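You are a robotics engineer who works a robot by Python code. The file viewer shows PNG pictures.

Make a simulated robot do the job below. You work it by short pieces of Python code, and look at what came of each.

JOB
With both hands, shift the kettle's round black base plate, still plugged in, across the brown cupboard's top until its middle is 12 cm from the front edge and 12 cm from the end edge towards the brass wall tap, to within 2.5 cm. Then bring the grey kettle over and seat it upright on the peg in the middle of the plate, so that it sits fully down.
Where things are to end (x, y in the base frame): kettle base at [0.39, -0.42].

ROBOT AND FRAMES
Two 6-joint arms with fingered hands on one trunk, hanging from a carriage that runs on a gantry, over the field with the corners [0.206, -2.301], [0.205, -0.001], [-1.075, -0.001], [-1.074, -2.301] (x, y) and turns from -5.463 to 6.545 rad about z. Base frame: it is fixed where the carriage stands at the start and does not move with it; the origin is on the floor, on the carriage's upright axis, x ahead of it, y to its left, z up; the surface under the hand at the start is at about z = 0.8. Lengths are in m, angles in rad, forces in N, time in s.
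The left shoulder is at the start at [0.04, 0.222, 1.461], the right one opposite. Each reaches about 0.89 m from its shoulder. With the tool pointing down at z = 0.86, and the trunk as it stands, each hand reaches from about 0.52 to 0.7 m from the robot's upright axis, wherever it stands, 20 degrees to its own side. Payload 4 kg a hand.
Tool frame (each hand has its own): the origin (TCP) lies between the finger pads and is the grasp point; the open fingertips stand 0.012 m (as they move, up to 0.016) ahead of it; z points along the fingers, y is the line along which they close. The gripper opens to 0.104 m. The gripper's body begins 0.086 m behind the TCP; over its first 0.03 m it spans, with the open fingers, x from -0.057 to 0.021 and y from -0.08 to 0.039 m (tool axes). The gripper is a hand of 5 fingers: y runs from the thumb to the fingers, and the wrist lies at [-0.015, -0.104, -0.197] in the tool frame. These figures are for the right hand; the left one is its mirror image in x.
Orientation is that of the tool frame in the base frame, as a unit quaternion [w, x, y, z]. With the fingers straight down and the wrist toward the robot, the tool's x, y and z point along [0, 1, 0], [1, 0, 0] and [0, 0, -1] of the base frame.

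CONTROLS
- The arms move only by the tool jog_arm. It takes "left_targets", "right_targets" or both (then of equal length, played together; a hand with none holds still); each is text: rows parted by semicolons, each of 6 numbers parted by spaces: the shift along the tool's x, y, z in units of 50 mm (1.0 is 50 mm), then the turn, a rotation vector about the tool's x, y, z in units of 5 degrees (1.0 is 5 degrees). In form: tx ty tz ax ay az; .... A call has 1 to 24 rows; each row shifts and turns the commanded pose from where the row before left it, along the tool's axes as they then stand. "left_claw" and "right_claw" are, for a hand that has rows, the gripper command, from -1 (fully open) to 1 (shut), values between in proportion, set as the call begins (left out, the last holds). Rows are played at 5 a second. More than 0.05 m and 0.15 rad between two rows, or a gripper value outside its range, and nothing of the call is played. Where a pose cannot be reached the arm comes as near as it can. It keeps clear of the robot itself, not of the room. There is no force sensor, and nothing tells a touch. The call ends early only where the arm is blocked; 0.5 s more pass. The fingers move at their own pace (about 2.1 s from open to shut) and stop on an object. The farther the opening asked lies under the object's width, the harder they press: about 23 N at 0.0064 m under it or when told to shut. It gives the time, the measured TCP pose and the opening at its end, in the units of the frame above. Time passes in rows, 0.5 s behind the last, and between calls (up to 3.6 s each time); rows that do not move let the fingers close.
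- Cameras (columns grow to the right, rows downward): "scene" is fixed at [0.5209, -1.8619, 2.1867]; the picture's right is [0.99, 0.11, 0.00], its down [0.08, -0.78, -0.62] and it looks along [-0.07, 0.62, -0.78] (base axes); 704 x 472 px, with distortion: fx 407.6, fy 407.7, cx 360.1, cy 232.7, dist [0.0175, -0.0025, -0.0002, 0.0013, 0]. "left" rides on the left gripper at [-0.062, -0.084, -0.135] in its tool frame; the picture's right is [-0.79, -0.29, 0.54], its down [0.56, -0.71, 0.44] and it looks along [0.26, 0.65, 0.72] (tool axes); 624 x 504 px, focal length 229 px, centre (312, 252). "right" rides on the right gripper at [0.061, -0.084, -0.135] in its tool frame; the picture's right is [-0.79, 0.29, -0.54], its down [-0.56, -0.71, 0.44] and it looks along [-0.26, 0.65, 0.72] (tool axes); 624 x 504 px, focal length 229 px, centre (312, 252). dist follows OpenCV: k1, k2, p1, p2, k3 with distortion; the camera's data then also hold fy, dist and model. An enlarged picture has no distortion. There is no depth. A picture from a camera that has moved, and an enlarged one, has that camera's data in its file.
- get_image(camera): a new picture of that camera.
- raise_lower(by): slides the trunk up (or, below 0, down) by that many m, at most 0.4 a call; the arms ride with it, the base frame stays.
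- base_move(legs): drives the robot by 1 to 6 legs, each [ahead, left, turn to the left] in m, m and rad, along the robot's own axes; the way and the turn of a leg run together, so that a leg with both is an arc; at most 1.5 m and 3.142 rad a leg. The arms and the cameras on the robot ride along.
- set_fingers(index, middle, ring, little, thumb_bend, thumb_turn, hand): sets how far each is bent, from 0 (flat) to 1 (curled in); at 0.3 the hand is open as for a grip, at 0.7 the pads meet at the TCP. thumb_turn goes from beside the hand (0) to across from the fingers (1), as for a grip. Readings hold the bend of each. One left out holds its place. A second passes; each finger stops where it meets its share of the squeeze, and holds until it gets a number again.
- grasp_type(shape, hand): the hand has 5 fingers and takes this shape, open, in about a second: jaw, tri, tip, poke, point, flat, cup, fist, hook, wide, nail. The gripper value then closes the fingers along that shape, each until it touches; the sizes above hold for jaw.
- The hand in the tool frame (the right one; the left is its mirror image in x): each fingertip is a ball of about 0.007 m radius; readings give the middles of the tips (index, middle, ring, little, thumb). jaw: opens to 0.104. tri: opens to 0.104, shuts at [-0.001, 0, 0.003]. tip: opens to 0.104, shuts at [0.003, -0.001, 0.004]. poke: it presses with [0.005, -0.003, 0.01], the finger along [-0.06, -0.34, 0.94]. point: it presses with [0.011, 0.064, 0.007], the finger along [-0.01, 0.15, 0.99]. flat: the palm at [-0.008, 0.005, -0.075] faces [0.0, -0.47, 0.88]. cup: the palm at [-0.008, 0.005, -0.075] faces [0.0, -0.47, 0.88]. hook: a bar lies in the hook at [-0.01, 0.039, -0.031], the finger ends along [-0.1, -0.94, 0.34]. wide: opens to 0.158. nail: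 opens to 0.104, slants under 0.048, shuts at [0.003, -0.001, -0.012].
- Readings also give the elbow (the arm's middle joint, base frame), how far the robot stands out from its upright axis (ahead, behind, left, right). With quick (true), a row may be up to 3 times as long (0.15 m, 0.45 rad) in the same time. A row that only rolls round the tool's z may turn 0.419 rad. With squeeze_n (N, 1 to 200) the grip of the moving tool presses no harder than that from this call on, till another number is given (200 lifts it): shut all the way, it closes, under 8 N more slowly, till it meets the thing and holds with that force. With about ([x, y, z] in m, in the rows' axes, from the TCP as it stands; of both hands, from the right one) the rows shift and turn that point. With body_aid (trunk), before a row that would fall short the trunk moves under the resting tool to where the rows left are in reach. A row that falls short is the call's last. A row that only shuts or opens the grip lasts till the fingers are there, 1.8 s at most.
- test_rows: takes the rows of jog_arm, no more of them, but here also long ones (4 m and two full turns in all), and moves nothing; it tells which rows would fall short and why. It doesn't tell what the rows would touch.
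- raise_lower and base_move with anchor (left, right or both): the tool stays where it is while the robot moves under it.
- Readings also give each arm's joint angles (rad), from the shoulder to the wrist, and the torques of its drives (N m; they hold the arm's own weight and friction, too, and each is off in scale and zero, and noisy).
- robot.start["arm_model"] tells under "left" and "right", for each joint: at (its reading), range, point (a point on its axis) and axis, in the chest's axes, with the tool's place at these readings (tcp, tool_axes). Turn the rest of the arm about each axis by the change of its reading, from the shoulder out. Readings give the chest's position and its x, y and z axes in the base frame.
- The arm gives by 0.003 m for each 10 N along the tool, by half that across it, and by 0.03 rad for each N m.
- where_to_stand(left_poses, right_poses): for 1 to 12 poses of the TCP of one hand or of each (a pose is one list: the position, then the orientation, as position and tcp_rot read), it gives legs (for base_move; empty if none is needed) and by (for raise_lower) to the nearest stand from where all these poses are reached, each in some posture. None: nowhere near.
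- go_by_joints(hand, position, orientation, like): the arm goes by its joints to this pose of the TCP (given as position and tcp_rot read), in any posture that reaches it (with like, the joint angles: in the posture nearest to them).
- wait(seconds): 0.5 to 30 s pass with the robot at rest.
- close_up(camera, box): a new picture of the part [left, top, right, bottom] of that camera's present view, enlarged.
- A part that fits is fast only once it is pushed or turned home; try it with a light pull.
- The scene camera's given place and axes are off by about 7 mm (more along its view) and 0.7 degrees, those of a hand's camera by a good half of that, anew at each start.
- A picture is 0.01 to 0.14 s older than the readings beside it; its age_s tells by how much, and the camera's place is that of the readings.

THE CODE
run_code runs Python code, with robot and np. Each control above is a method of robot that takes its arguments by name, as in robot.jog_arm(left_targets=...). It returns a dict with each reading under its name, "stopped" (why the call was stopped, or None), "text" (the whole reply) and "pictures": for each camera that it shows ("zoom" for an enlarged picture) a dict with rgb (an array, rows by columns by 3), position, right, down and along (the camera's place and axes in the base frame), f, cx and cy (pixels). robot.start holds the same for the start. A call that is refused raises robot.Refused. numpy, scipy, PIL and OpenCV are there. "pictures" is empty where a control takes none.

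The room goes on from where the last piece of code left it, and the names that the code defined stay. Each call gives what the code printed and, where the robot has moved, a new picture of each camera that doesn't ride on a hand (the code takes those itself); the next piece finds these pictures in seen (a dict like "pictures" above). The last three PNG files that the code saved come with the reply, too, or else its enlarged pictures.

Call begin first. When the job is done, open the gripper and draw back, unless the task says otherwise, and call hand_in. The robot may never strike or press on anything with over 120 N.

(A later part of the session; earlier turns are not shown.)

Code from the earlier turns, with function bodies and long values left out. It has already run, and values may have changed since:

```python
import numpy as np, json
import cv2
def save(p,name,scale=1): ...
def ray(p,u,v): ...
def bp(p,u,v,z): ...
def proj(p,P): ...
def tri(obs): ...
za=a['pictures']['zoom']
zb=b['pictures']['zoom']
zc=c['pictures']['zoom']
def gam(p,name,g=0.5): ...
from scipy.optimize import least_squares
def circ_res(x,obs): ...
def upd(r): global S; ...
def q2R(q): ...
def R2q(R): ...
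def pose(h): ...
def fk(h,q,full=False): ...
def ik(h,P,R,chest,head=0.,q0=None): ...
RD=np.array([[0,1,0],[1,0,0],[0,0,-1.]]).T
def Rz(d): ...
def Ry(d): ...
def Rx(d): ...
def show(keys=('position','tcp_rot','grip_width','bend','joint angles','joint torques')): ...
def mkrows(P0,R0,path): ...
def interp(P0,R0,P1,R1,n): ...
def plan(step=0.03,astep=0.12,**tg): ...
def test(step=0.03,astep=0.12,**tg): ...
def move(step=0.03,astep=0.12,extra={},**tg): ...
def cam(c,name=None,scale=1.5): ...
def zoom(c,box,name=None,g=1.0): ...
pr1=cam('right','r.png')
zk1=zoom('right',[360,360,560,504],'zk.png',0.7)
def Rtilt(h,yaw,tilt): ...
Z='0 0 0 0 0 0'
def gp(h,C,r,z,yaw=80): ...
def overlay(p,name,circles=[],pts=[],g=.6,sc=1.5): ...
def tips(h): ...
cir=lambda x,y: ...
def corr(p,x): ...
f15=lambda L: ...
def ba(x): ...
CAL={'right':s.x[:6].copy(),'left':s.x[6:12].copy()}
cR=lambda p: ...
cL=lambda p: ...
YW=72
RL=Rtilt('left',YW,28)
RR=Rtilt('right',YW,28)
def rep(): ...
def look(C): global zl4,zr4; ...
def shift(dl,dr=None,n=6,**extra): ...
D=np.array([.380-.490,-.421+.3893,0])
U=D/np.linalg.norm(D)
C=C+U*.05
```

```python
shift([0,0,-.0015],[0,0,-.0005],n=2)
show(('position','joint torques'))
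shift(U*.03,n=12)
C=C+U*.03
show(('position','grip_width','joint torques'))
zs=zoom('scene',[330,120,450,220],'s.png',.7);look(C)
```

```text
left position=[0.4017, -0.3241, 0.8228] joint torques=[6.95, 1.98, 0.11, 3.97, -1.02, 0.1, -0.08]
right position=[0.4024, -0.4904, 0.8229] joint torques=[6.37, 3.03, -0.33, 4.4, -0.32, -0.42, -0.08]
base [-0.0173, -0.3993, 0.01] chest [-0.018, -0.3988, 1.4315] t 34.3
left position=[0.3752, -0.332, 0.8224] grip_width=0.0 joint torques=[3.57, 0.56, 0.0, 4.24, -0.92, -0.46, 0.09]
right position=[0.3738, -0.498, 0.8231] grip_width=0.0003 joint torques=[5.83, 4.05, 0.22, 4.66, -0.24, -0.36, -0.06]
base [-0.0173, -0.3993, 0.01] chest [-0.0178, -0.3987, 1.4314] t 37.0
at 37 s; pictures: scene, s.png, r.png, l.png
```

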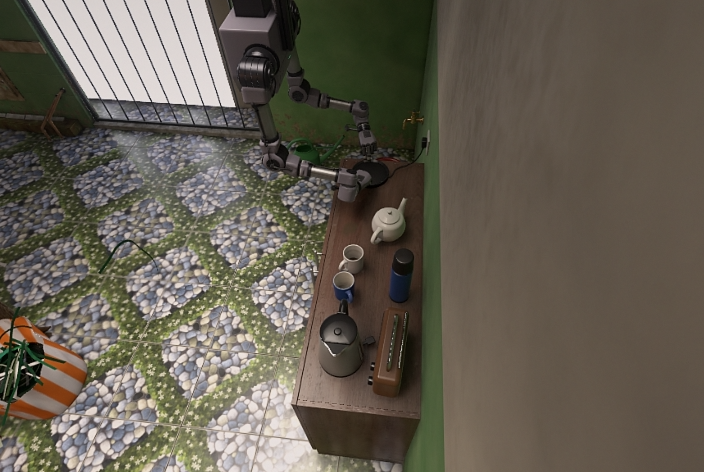

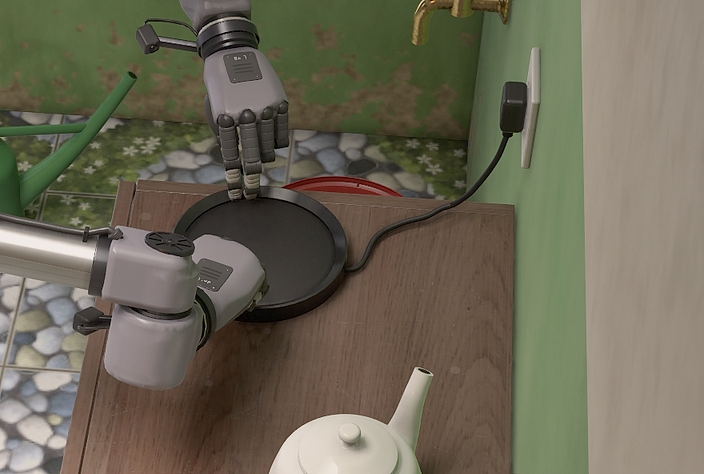

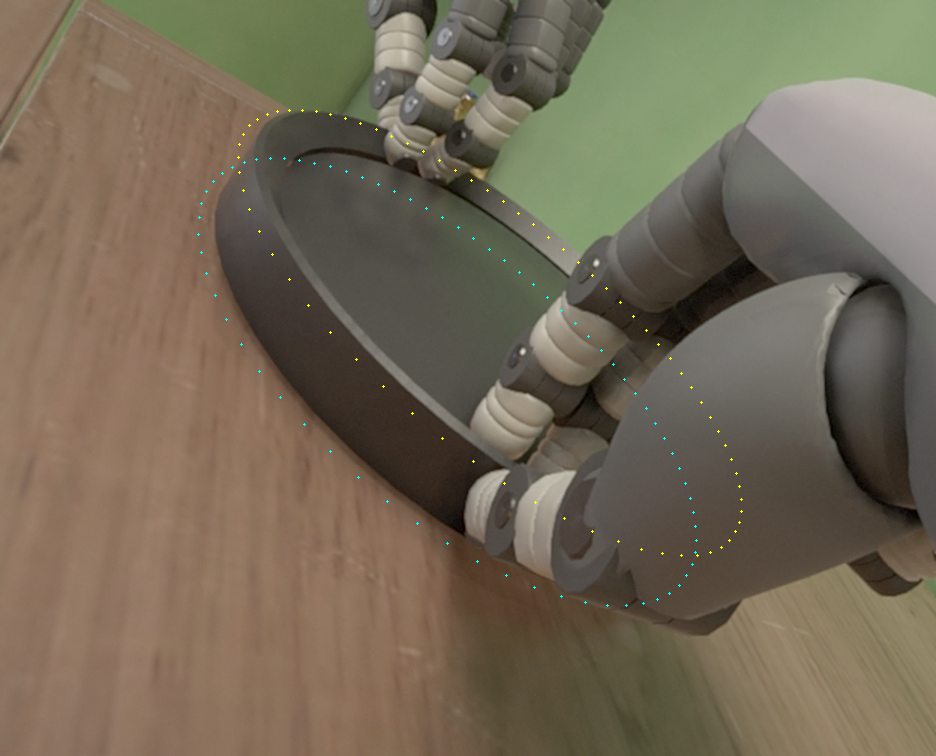

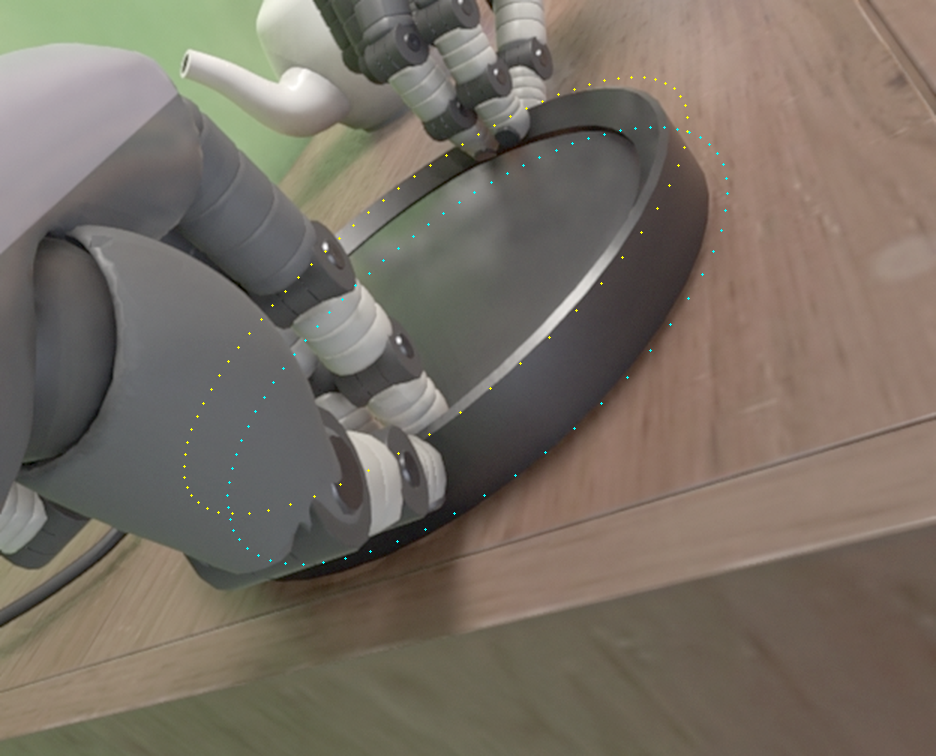

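```python
shift([-.022,-.007,0],n=10)
C=np.array([.383,-.4215,0])
show(('position','grip_width','joint torques'))
shift([0,0,.003],n=2)
look(C)
upd(robot.jog_arm(left_targets=';'.join([Z]*6),right_targets=';'.join([Z]*6),left_claw=.4,right_claw=.4))
shift([0,0,.04],n=6)
move(step=.02,astep=.06,left=([.37,-.29,.97],Rtilt('left',72,10)),right=([.37,-.54,.97],Rtilt('right',72,10)))
zs=zoom('scene',[330,120,450,220],'s.png',.7)
pr5=cR(cam('right'));pl5=cL(cam('left'))
cc=[(C[0],C[1],.8215,.0897,'yellow')]
overlay(pr5,'r.png',cc,g=.8);overlay(pl5,'l.png',cc,g=.8)
```

```text
left position=[0.3516, -0.3393, 0.8212] grip_width=0.0 joint torques=[3.49, -0.34, 0.02, 4.79, -0.4, -0.5, 0.15]
right position=[0.3508, -0.5049, 0.8227] grip_width=0.0002 joint torques=[3.19, 3.81, 0.33, 4.14, -0.37, -0.56, -0.06]
base [-0.0173, -0.3993, 0.01] chest [-0.0179, -0.3989, 1.4313] t 39.4
left [ 0.3683 -0.289   0.9701] err [-0.0017  0.001   0.0001] [-0.1 -0.2  0.1]
right [ 0.3715 -0.5386  0.9687] err [ 0.0015  0.0014 -0.0013] [ 0.2 -0.3  0.1]
at 47 s; pictures: scene, s.png, r.png, l.png
```

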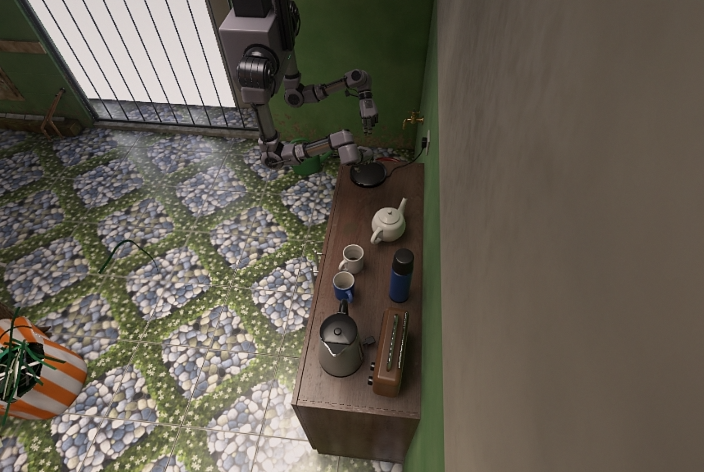

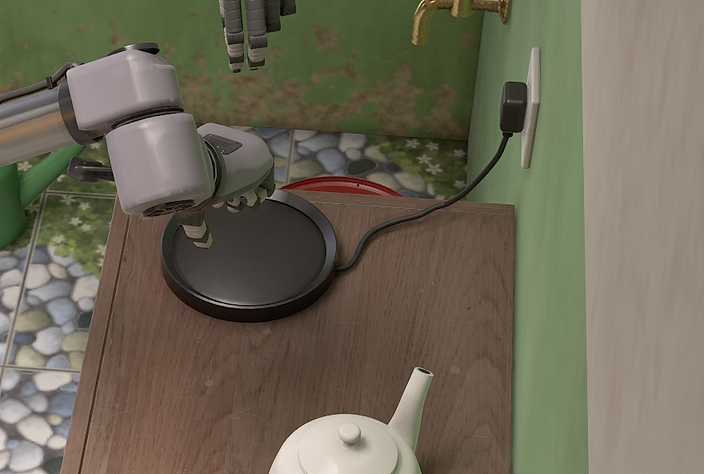

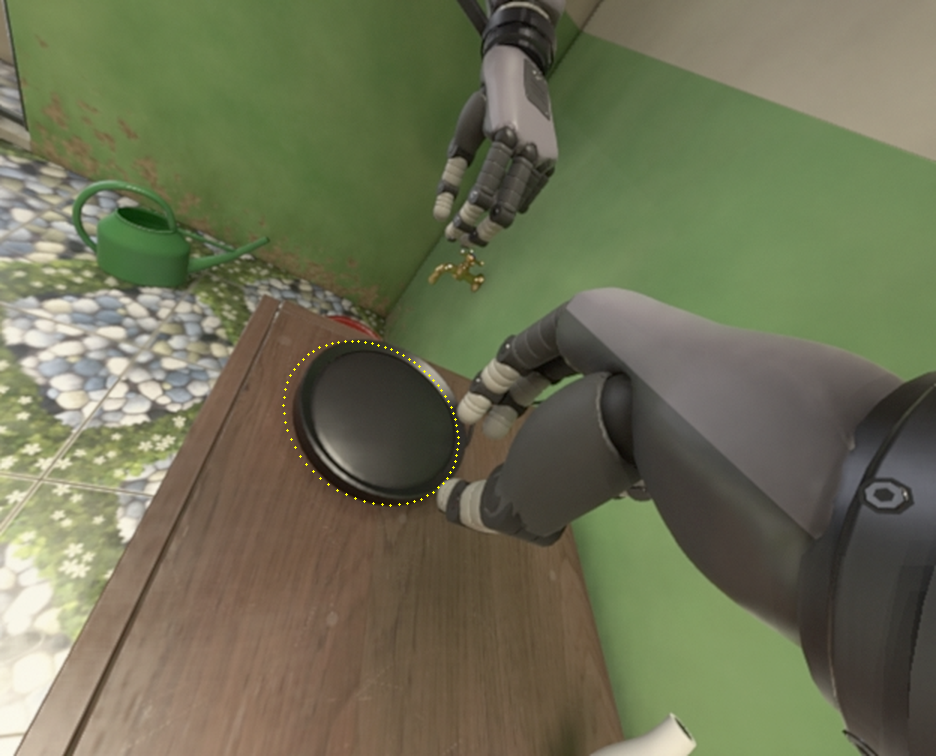

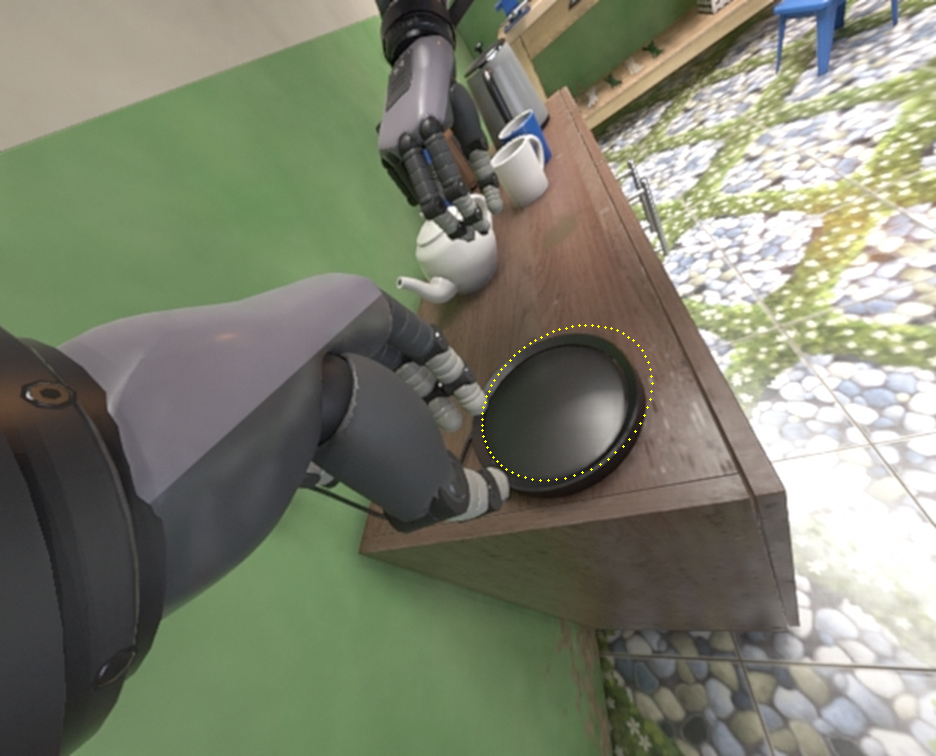

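```python
zr5=cR(zoom('right',[160,185,330,345],'r.png',.55));zl5=cL(zoom('left',[300,205,540,355],'l.png',.55))
print(tri([(pr5,264/1.5-.5,296/1.5-.5),(pl5,786/1.5-.5,490/1.5-.5)]),tri([(pr5,283/1.5-.5,302/1.5-.5),(pl5,752/1.5-.5,495/1.5-.5)]))
```

```text
(array([ 0.2457, -0.3049,  0.796 ]), [array([0.1, 0. ]), array([0., 0.])]) (array([ 0.264 , -0.3041,  0.7981]), [array([0.2, 0.1]), array([ 0.2, -0. ])])
at 47 s; pictures: r.png, l.png
```

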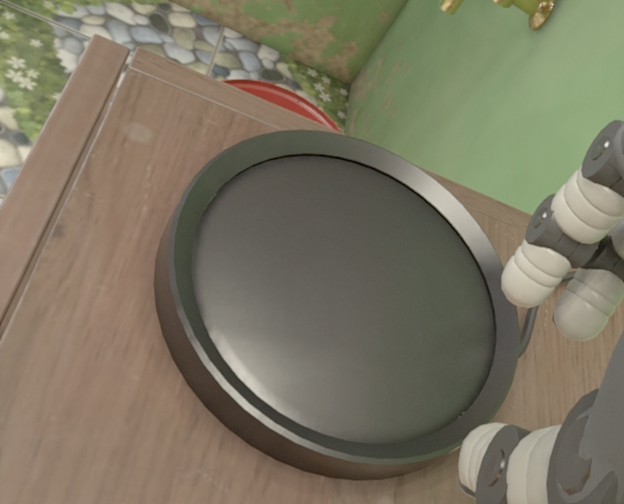

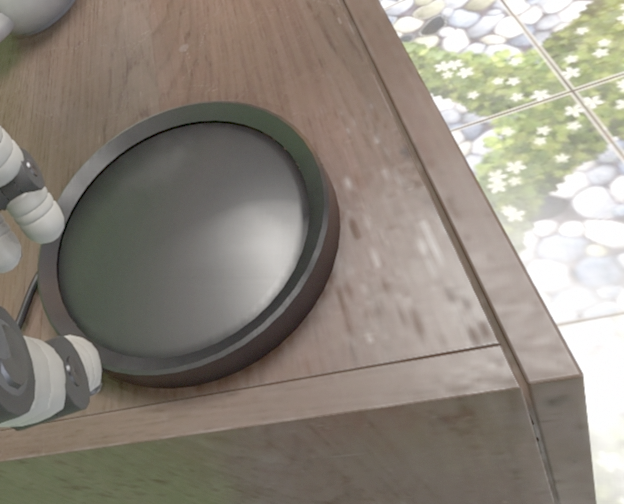

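```python
rimR5=[(168,255),(180,200),(225,150),(295,130),(370,143),(440,185),(490,240),(520,335),(505,398),(450,448),(380,462),(320,453),(255,418),(200,360),(175,305)]
rimL5=[(40,255),(65,188),(110,140),(160,112),(222,101),(280,118),(316,160),(329,210),(315,265),(275,320),(220,360),(150,376),(60,338)]
s=least_squares(circ_res,[.39,-.42,.82,.09],args=([(zr5,rimR5),(zl5,rimL5)],));print('rim',s.x,np.abs(s.fun).max())
for ob in([(zr5,rimR5)],[(zl5,rimL5)]):
    s=least_squares(lambda x:circ_res([x[0],x[1],.8215,x[2]],ob),[.5,-.37,.09]);print(s.x,np.abs(s.fun).max())
print(tri([(zr5,93,36),(zl5,582,375)]),tri([(zr5,138,48),(zl5,518,387)]))
print([bp(zl5,u,v,.798) for u,v in[(378,0),(582,375),(343,0),(500,345),(0,460),(518,387)]])
```

```text
rim [ 0.3946 -0.4139  0.8219  0.0904] 0.0019691729729524182
[ 0.3943 -0.4136  0.0904] 0.0011028487209357452
[ 0.3954 -0.4142  0.0906] 0.001500677542531914
(array([ 0.2456, -0.3038,  0.7959]), [array([0.7, 0.4]), array([ 0.9, -0.1])]) (array([ 0.2659, -0.3019,  0.7987]), [array([0.9, 0.5]), array([ 1.3, -0.2])])
[array([ 0.246 , -0.5473,  0.798 ]), array([ 0.2462, -0.3031,  0.798 ]), array([ 0.2632, -0.5619,  0.798 ]), array([ 0.2658, -0.3192,  0.798 ]), array([ 0.5225, -0.3028,  0.798 ]), array([ 0.2663, -0.3021,  0.798 ])]
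at 47 s; pictures: none, as the robot has not moved
```

```python
C=np.array([.3947,-.414,0]);YW=88
RL=Rtilt('left',YW,28);RR=Rtilt('right',YW,28)
test(left=(gp('left',C,.090,.823,YW),RL),right=(gp('right',C,.090,.823,YW),RR))
move(step=.015,astep=.05,left=(gp('left',C,.090,.87,YW),RL),right=(gp('right',C,.090,.87,YW),RR))
move(step=.008,left=(gp('left',C,.090,.835,YW),RL),right=(gp('right',C,.090,.835,YW),RR))
rep();look(C);zs=zoom('scene',[330,130,440,240],'s.png',.7)
```

```text
every row is in reach
left fingertips at the last pose, as now bent (base frame): [[0.385, -0.345, 0.829], [0.403, -0.345, 0.829], [0.417, -0.291, 0.867], [0.433, -0.286, 0.873], [0.392, -0.304, 0.808]]
right fingertips at the last pose, as now bent (base frame): [[0.384, -0.481, 0.832], [0.402, -0.482, 0.832], [0.416, -0.537, 0.87], [0.432, -0.543, 0.875], [0.39, -0.524, 0.811]]
left [ 0.3931 -0.324   0.8674] err [ 0.0015  0.0001 -0.0026] [ 0.2  0.2 -0.2]
right [ 0.3904 -0.5025  0.873 ] err [-0.0012  0.0014  0.003 ] [-0.1  0.2  0.3]
left [ 0.3894 -0.3249  0.8368] err [-0.0022 -0.0008  0.0018] [ 0.2  0.2 -0.2]
right [ 0.3911 -0.5047  0.8333] err [-0.0005 -0.0008 -0.0017] [ 0.  -0.2 -0.1]
left [(0.0684, 0.8437), (0.0692, 0.8426), (0.109, 0.8237)] 0.0316
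right [(0.0689, 0.8406), (0.0691, 0.8411), (0.111, 0.8195)] 0.0311
at 51 s; pictures: scene, r.png, l.png, s.png
```

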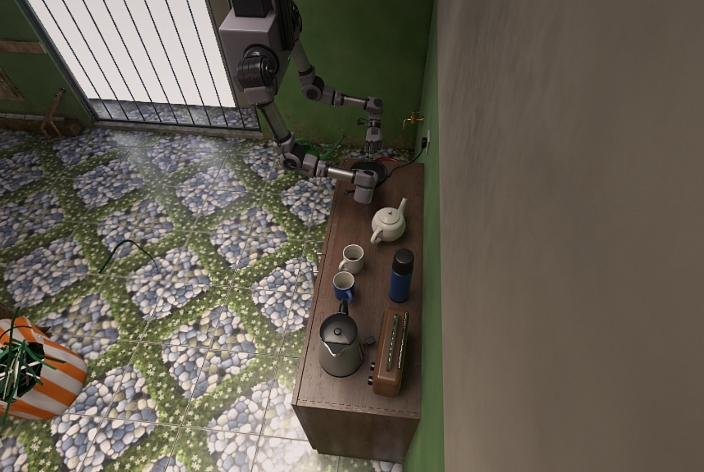

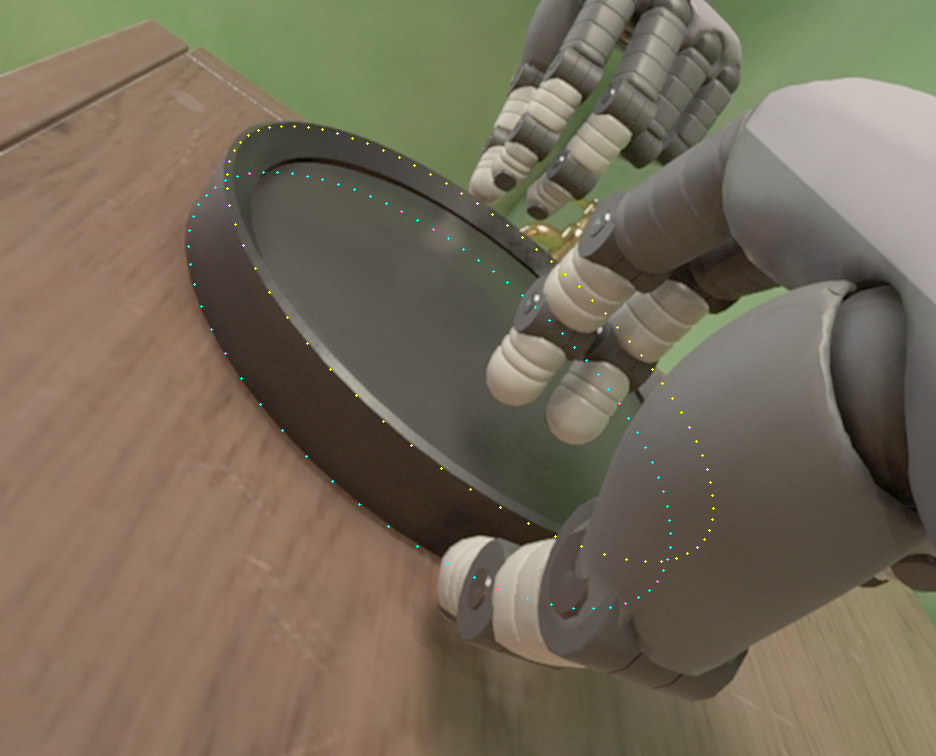

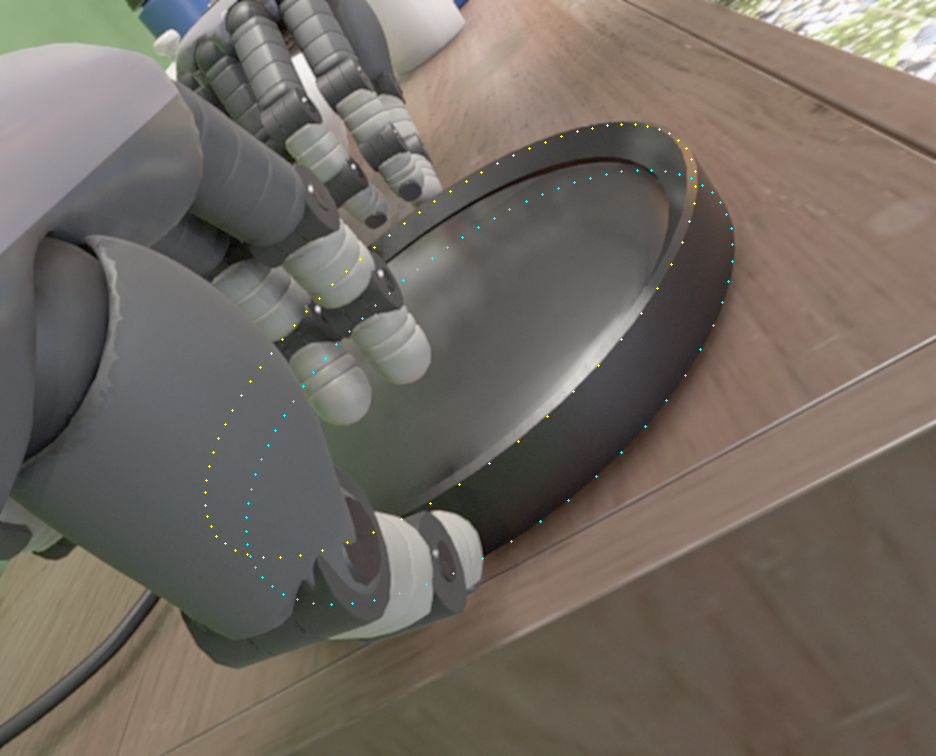

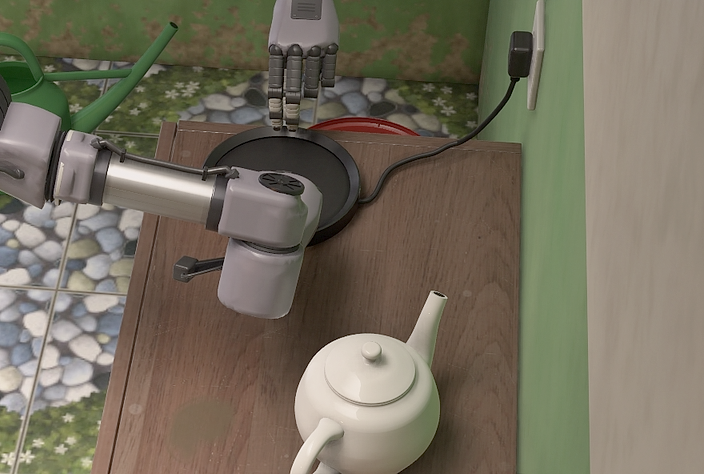

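```python
move(step=.003,left=(gp('left',C,.087,.8225,YW),RL),right=(gp('right',C,.087,.8225,YW),RR))
r=upd(robot.jog_arm(left_targets=';'.join([Z]*10),right_targets=';'.join([Z]*10),left_claw=1,right_claw=1,squeeze_n=8))
show(('position','grip_width','joint torques'));rep()
shift([0,-.001,-.001],[0,.001,-.001],n=2)
show(('position','grip_width','joint torques'));rep()
shift([-.014,-.008,0],n=10)
C=np.array([.382,-.4215,0])
show(('position','grip_width','joint torques'));rep();look(C);zs=zoom('scene',[330,130,440,240],'s.png',.7)
```

```text
left [ 0.3941 -0.3266  0.8234] err [0.0024 0.0005 0.0009] [-0.2 -0.4 -0.2]
right [ 0.3933 -0.5027  0.823 ] err [ 0.0016 -0.0018  0.0005] [-0.2  0.3 -0.2]
left position=[0.3931, -0.3259, 0.8229] grip_width=0.0018 joint torques=[12.29, -1.8, 0.05, 6.75, 1.16, -0.51, 0.14]
right position=[0.3914, -0.5011, 0.8228] grip_width=0.0032 joint torques=[10.22, 1.27, 0.29, 5.26, 0.42, -0.05, 0.03]
base [-0.0173, -0.3993, 0.01] chest [-0.0178, -0.4003, 1.4323] t 55.8
left [(0.0798, 0.8229), (0.0882, 0.8232), (0.0962, 0.816)] 0.0018
right [(0.0848, 0.8209), (0.0785, 0.8229), (0.0963, 0.8153)] 0.0032
left position=[0.3936, -0.326, 0.8224] grip_width=0.0018 joint torques=[11.37, -3.09, 0.06, 6.38, 1.15, -0.31, 0.1]
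right position=[0.3928, -0.501, 0.8223] grip_width=0.0041 joint torques=[10.14, 0.33, 0.12, 4.87, 0.38, 0.16, 0.0]
base [-0.0173, -0.3993, 0.01] chest [-0.0178, -0.4003, 1.4323] t 56.7
left [(0.0796, 0.8224), (0.0881, 0.8227), (0.0958, 0.8143)] 0.0018
right [(0.0851, 0.8212), (0.0786, 0.8224), (0.0968, 0.8136)] 0.0041
left position=[0.3834, -0.3343, 0.8225] grip_width=0.0016 joint torques=[8.72, -4.24, -0.02, 5.57, 1.19, -0.72, 0.18]
right position=[0.38, -0.509, 0.823] grip_width=0.004 joint torques=[7.3, 0.51, 0.89, 4.65, 0.56, -0.63, 0.1]
base [-0.0173, -0.3993, 0.01] chest [-0.0176, -0.3993, 1.4312] t 59.1
left [(0.0787, 0.8225), (0.0876, 0.8228), (0.095, 0.8144)] 0.0016
right [(0.0856, 0.822), (0.0791, 0.8231), (0.0973, 0.8142)] 0.004
at 59 s; pictures: scene, r.png, l.png, s.png
```

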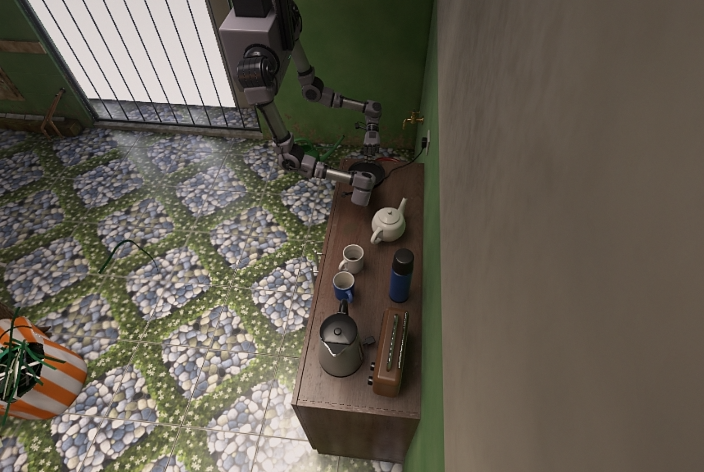

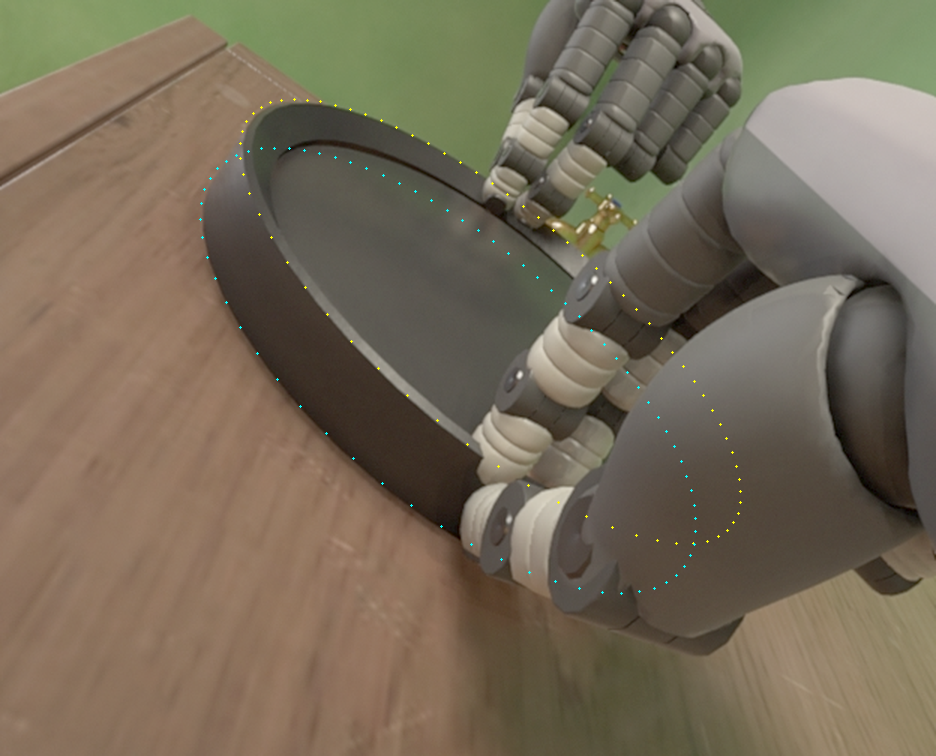

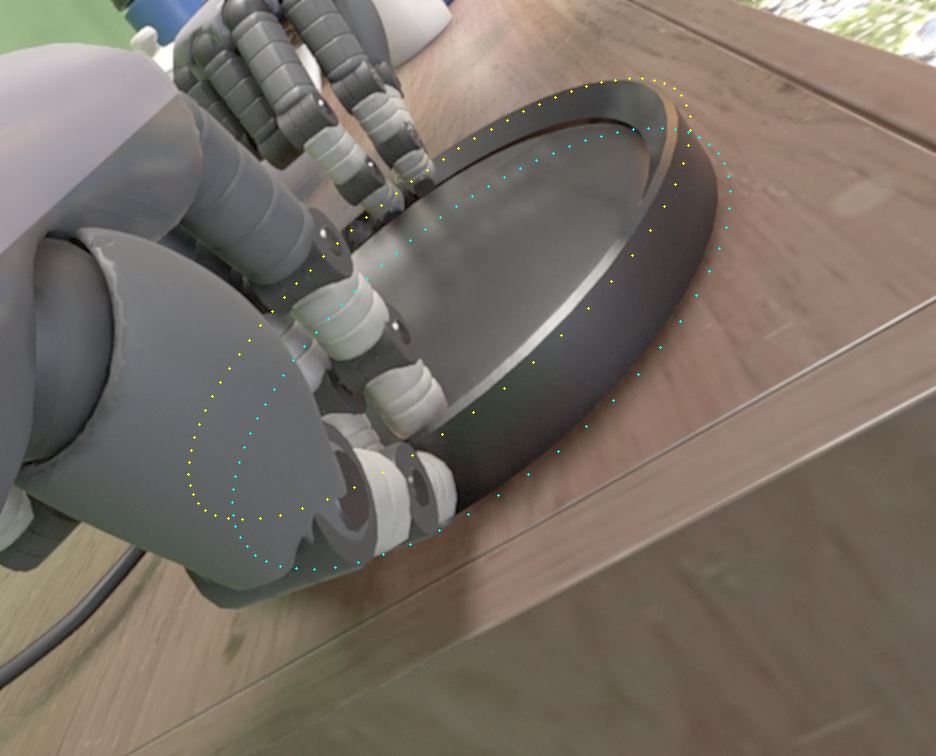

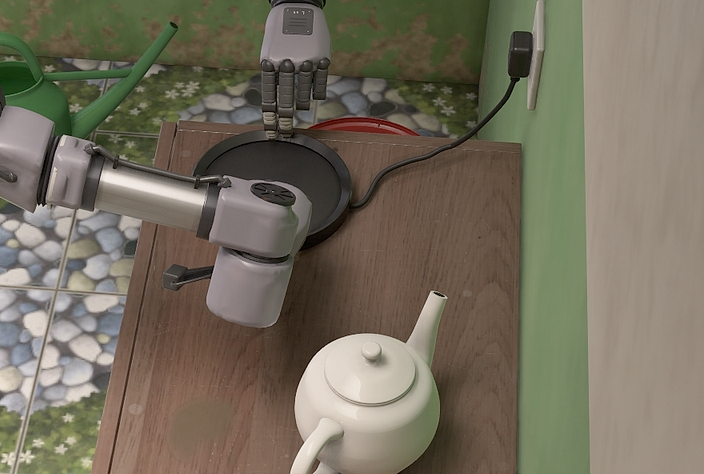

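```python
shift([0,.001,.001],[0,-.001,.001],n=2)
upd(robot.jog_arm(left_targets=';'.join([Z]*6),right_targets=';'.join([Z]*6),left_claw=.4,right_claw=.4))
shift([0,0,.04],n=6)
move(step=.02,astep=.06,left=([.40,-.29,.99],Rtilt('left',72,5)),right=([.40,-.54,.99],Rtilt('right',72,5)))
zr6=cR(zoom('right',[150,215,320,365],'r.png',.55));zl6=cL(zoom('left',[310,215,480,365],'l.png',.55))
zs6=zoom('scene',[330,120,450,220],'s.png',.7)
```

```text
left [ 0.4009 -0.2894  0.9922] err [0.0009 0.0006 0.0022] [-0.5  0.   0.4]
right [ 0.402  -0.5393  0.9888] err [ 0.002   0.0007 -0.0012] [ 0.2 -0.4 -0.1]
at 66 s; pictures: scene, r.png, l.png, s.png
```

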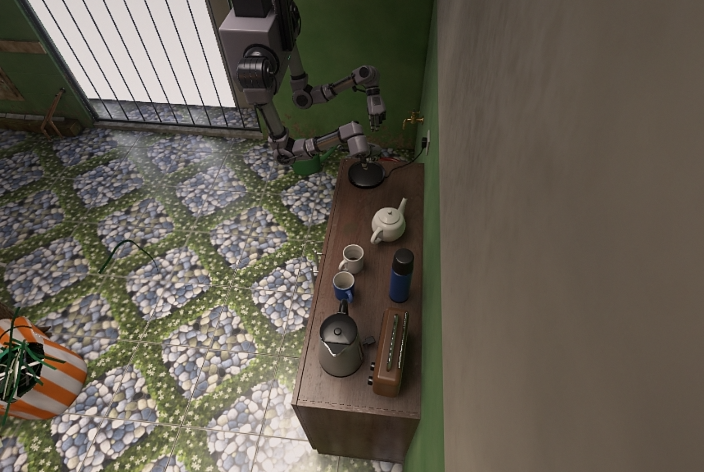

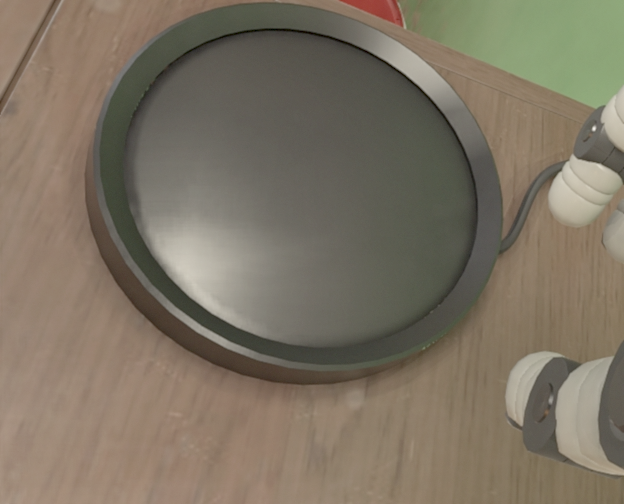

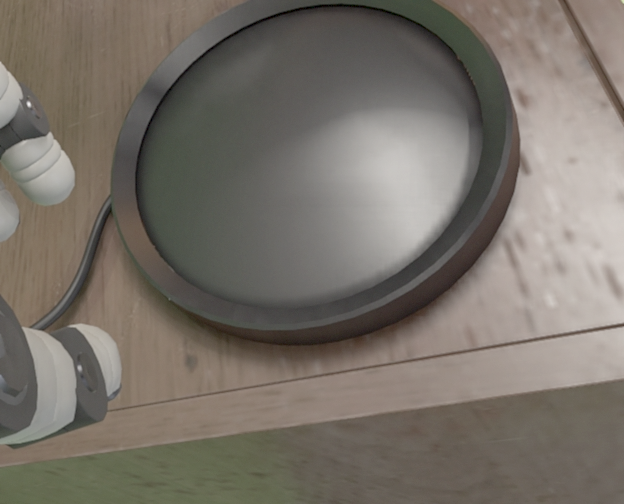

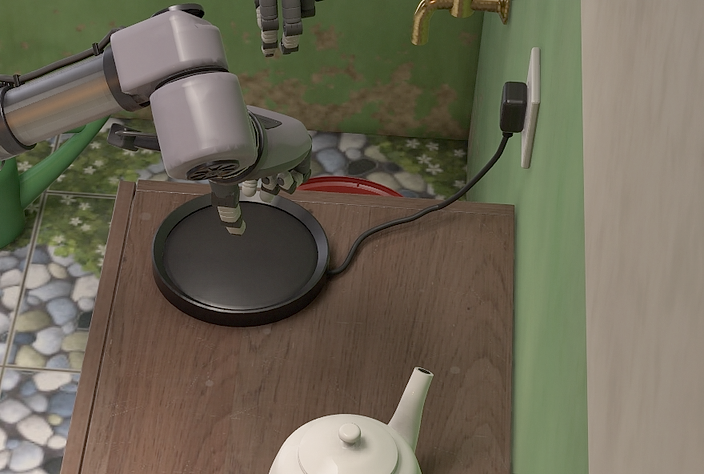

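```python
rimR6=[(94,150),(110,85),(160,33),(255,2),(340,13),(420,56),(475,120),(502,205),(490,280),(450,335),(400,361),(340,371),(270,364),(200,335),(140,283),(105,220)]
rimL6=[(111,190),(125,115),(170,53),(240,5),(445,5),(490,50),(514,115),(505,178),(470,235),(415,287),(350,320),(280,332),(215,323),(150,283),(120,235)]
s=least_squares(circ_res,[.39,-.42,.82,.09],args=([(zr6,rimR6),(zl6,rimL6)],));print('rim',s.x,np.abs(s.fun).max())
for ob in([(zr6,rimR6)],[(zl6,rimL6)]):
    s=least_squares(lambda x:circ_res([x[0],x[1],.8215,x[2]],ob),[.5,-.37,.09]);print(s.x,np.abs(s.fun).max())
# calibrate the scene camera roughly from known points
sc_obs=[(za,(158,230),[.246,-.303,.798]),(za,(488,250),[.665,-.302,.798]),(za,(485,190),[.646,-.342,.922]),(zc,(470,96),[.574,-.659,.911]),(zc,(417,138),[.508,-.768,.945])]
def f(x): return np.r_[x[:3]/.007,x[3:]/.012,np.concatenate([(proj(corr(p,x),P)-uv)/3 for p,uv,P in sc_obs])]
s=least_squares(f,np.zeros(6));CAL['scene']=s.x.copy();print(s.x,s.fun)
cS=lambda p:corr(p,CAL['scene'])
print('knob',tri([(cS(zb),286,181),(cR(zk1),552,380)]))
print('switch',tri([(cS(zb),383,207),(cR(zk1),113,112)]))
print('hinge',tri([(cS(zb),297,126),(cR(zk1),398,315)]))
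print('blue mug',tri([(cS(zc),263,373),(cR(pr1),511/1.5,611/1.5)]),'white',tri([(cS(zc),295,280),(cR(pr1),411/1.5,531/1.5)]))
```

```text
rim [ 0.3865 -0.4202  0.8217  0.0907] 0.0014536694497001845
[ 0.3859 -0.4201  0.0908] 0.0011413864766197657
[ 0.3872 -0.4203  0.0907] 0.0010811885659313125
[-0.002   0.0025  0.0011 -0.0052 -0.0055  0.008 ] [-0.2863  0.3532  0.1506 -0.436  -0.4585  0.664   0.5393 -0.5503  0.0276
 -0.4126 -0.4371  0.6226  0.4787  0.0502 -0.6882  0.4109]
knob (array([ 0.3851, -1.3364,  1.0209]), [array([ 1.1, -0.1]), array([1.2, 3.4])])
switch (array([ 0.4818, -1.2672,  0.8221]), [array([ 1.4, -0.4]), array([0.2, 2.8])])
hinge (array([ 0.385 , -1.2611,  0.9968]), [array([ 0.7, -0.1]), array([0.6, 2.4])])
blue mug (array([ 0.3631, -1.0767,  0.8916]), [array([-0. , -0.1]), array([-0. ,  0.1])]) white (array([ 0.384 , -0.9472,  0.8892]), [array([ 0.6, -0.3]), array([-0.1,  0.6])])
at 66 s; pictures: none, as the robot has not moved
```

```python
PL=np.array([.3865,-.4202,0])
upd(robot.raise_lower(by=0.15))
upd(robot.grasp_type(shape='jaw',hand='left'));upd(robot.grasp_type(shape='jaw',hand='right'))
move(step=.02,astep=.06,left=([.36,-.22,1.14],Rtilt('left',72,15)),right=([.36,-.62,1.14],Rtilt('right',72,15)))
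upd(robot.base_move(legs=[[-0.04,-0.85,0]]))
show()
pr7=cR(cam('right','r.png'));pl7=cL(cam('left','l.png'))
```

```text
left [ 0.3603 -0.2194  1.1376] err [ 0.0003  0.0006 -0.0024] [ 0.2 -0.1  0.2]
right [ 0.3601 -0.6174  1.138 ] err [ 0.0001  0.0026 -0.002 ] [ 0.1  0.3 -0.1]
left position=[0.3242, -1.0264, 1.1384] tcp_rot=[0.127, 0.979, 0.156, 0.021] grip_width=0.0966 bend=[0.3, 0.3, 0.3, 0.3, 0.34, 0.98] joint angles=[-0.124, 0.295, 0.0, 2.112, 1.096, -1.475, -0.97] joint torques=[7.23, 4.13, 0.1, 7.11, 0.3, 0.56, 0.12]
right position=[0.3236, -1.4244, 1.1382] tcp_rot=[0.018, 0.156, 0.979, 0.129] grip_width=0.099 bend=[0.3, 0.3, 0.3, 0.31, 0.34, 0.97] joint angles=[-0.155, 0.508, 0.0, 2.08, 1.278, -1.342, -0.972] joint torques=[6.44, 6.94, 0.0, 6.31, 0.04, 0.41, 0.03]
base [-0.0543, -1.2067, 0.005] chest [-0.0535, -1.2046, 1.5804] t 76.6
at 77 s; pictures: scene, r.png, l.png
```

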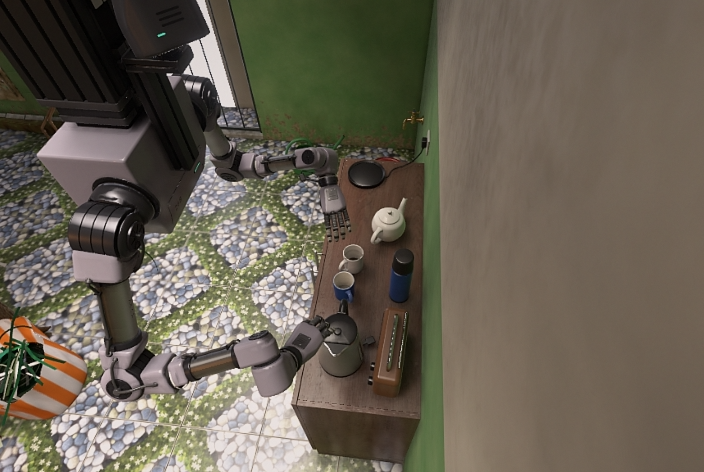

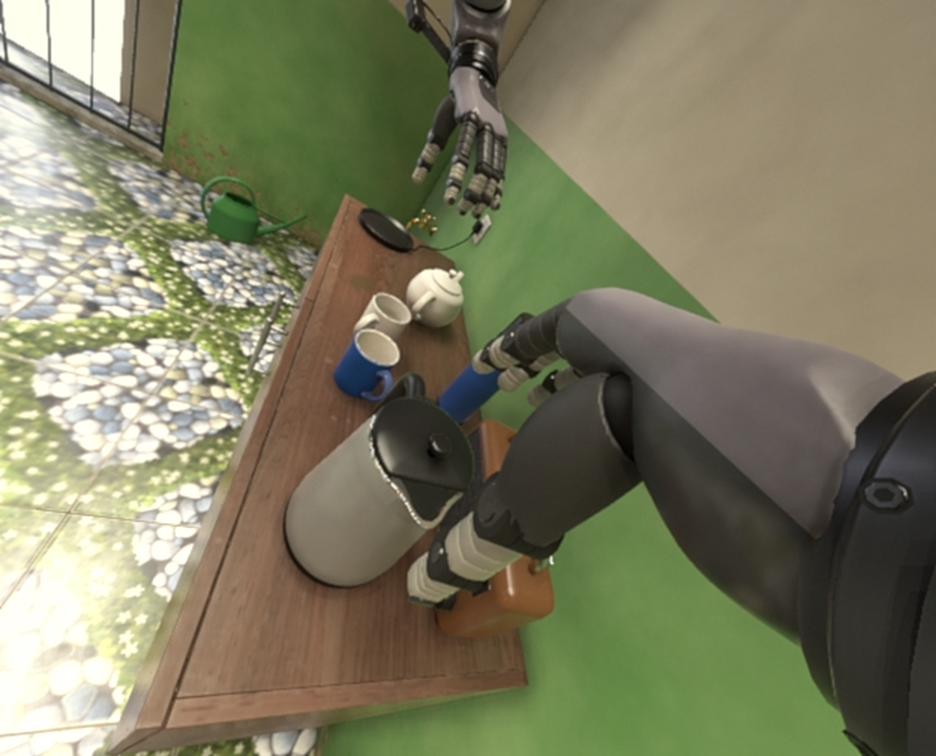

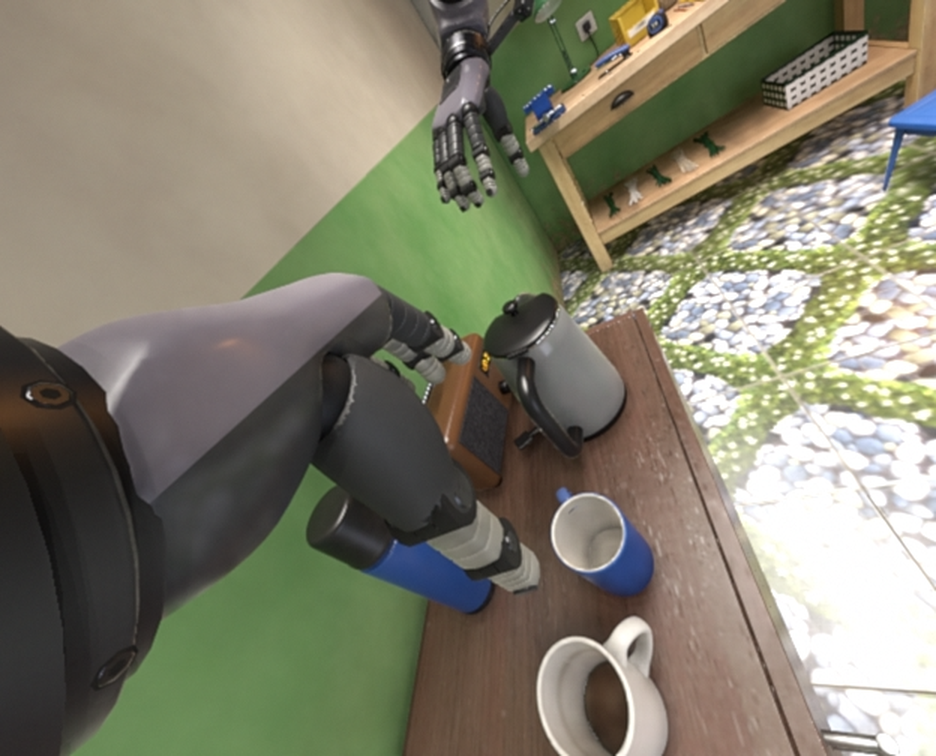

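```python
zl7=cL(zoom('left',[305,185,455,405],'l7.png',.7));zr7=cR(zoom('right',[180,210,340,400],'r7.png',.7))
upd(robot.base_move(legs=[[-0.27,0,0]]))
upd(robot.raise_lower(by=-0.17))
show(('position',))
Rr=Rz(20)@Ry(-35)@RD;Rl=Rz(-20)@Ry(-35)@RD
test(right=([.20,-1.37,.93],Rr),left=([.17,-1.0,.95],Rl))
```

```text
left position=[0.047, -1.0278, 0.9675]
right position=[0.0457, -1.4272, 0.9683]
base [-0.3348, -1.2079, 0.003] chest [-0.3324, -1.2068, 1.4109] t 84.7
every row is in reach
left fingertips at the last pose, as now bent (base frame): [[0.212, -1.028, 0.981], [0.221, -1.008, 0.981], [0.226, -0.988, 0.984], [0.221, -0.961, 0.997], [0.125, -0.985, 0.915]]
right fingertips at the last pose, as now bent (base frame): [[0.244, -1.343, 0.961], [0.253, -1.362, 0.96], [0.258, -1.382, 0.963], [0.252, -1.41, 0.976], [0.157, -1.386, 0.894]]
at 85 s; pictures: scene, l7.png, r7.png
```

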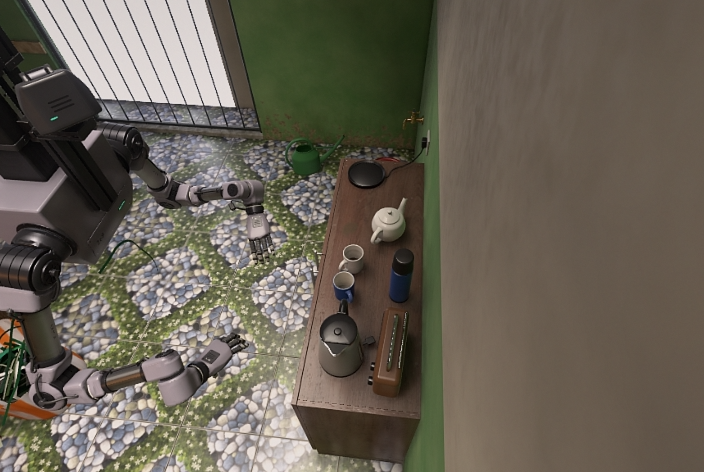

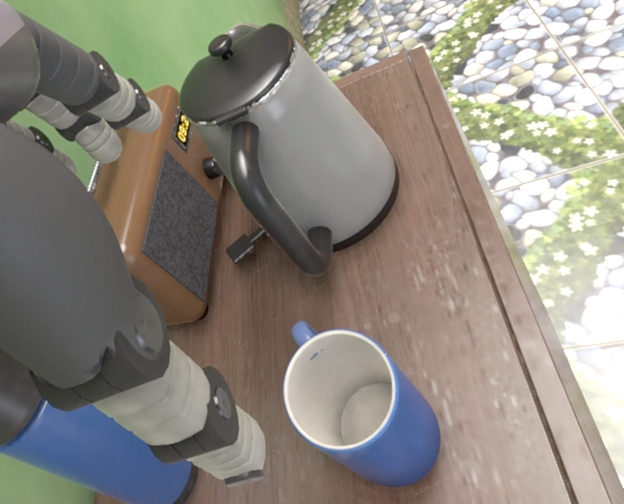

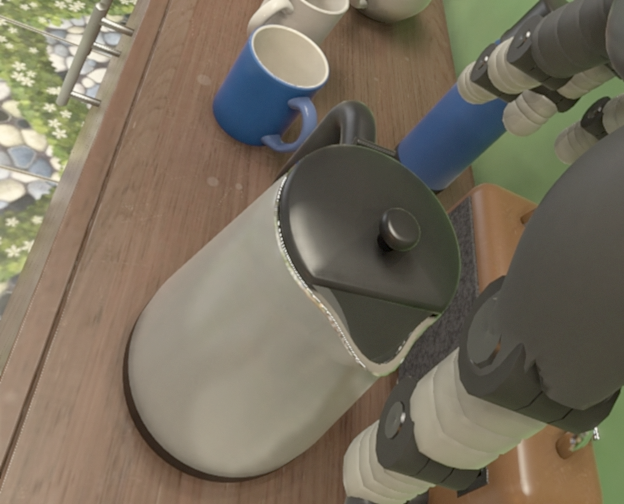

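```python
move(right=([.19,-1.35,.92],Rr),left=([.17,-1.0,.95],Rl))
pr8=cR(cam('right'));pl8=cL(cam('left'))
# re-render a hand camera view as a level virtual camera
def level(p,look,f=700,W=900,H=700,name=None,g=.7):
    a=np.array(look,float)-p['position'];a/=np.linalg.norm(a);r=np.cross(a,[0,0,1.]);r/=np.linalg.norm(r);d=np.cross(a,r)
    K=np.array([[p['f'],0,p['cx']],[0,p['f'],p['cy']],[0,0,1]]);K2=np.array([[f,0,W/2],[0,f,H/2],[0,0,1]])
    Hm=K2@np.array([r,d,a])@np.array([p['right'],p['down'],p['along']]).T@np.linalg.inv(K)
    im=cv2.warpPerspective(p['rgb'],Hm,(W,H),flags=cv2.INTER_CUBIC)
    q=dict(position=p['position'],right=r,down=d,along=a,f=f,cx=W/2,cy=H/2,rgb=im)
    if name:gam(q,name,g)
    return q
def zoomat(c,P,half,p=None):
    if p is None:p=cam(c)
    u,v=proj(p,P);H,W=p['rgb'].shape[:2]
    u=np.clip(u,half*W/H,W-half*W/H);v=np.clip(v,half,H-half)
    return corr(zoom(c,[u-half*W/H,v-half,u+half*W/H,v+half]),CAL[c])
zr8=zoomat('right',[.385,-1.25,.91],115,pr8);zl8=zoomat('left',[.385,-1.22,.91],115,pl8)
vr8=level(zr8,[.385,-1.24,.91],800,name='r.png');vl8=level(zl8,[.385,-1.22,.91],800,name='l.png')
print(vr8['position'],vl8['position'])
```

```text
right [ 0.1913 -1.3496  0.9183] err [ 0.0013  0.0004 -0.0017] [-0.3 -0.   0.1]
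left [ 0.1709 -0.9993  0.9503] err [0.0009 0.0007 0.0003] [ 0.2  0.2 -0. ]
[ 0.027  -1.3388  0.9807] [ 0.0084 -1.0035  1.0125]
at 90 s; pictures: scene, r.png, l.png
```

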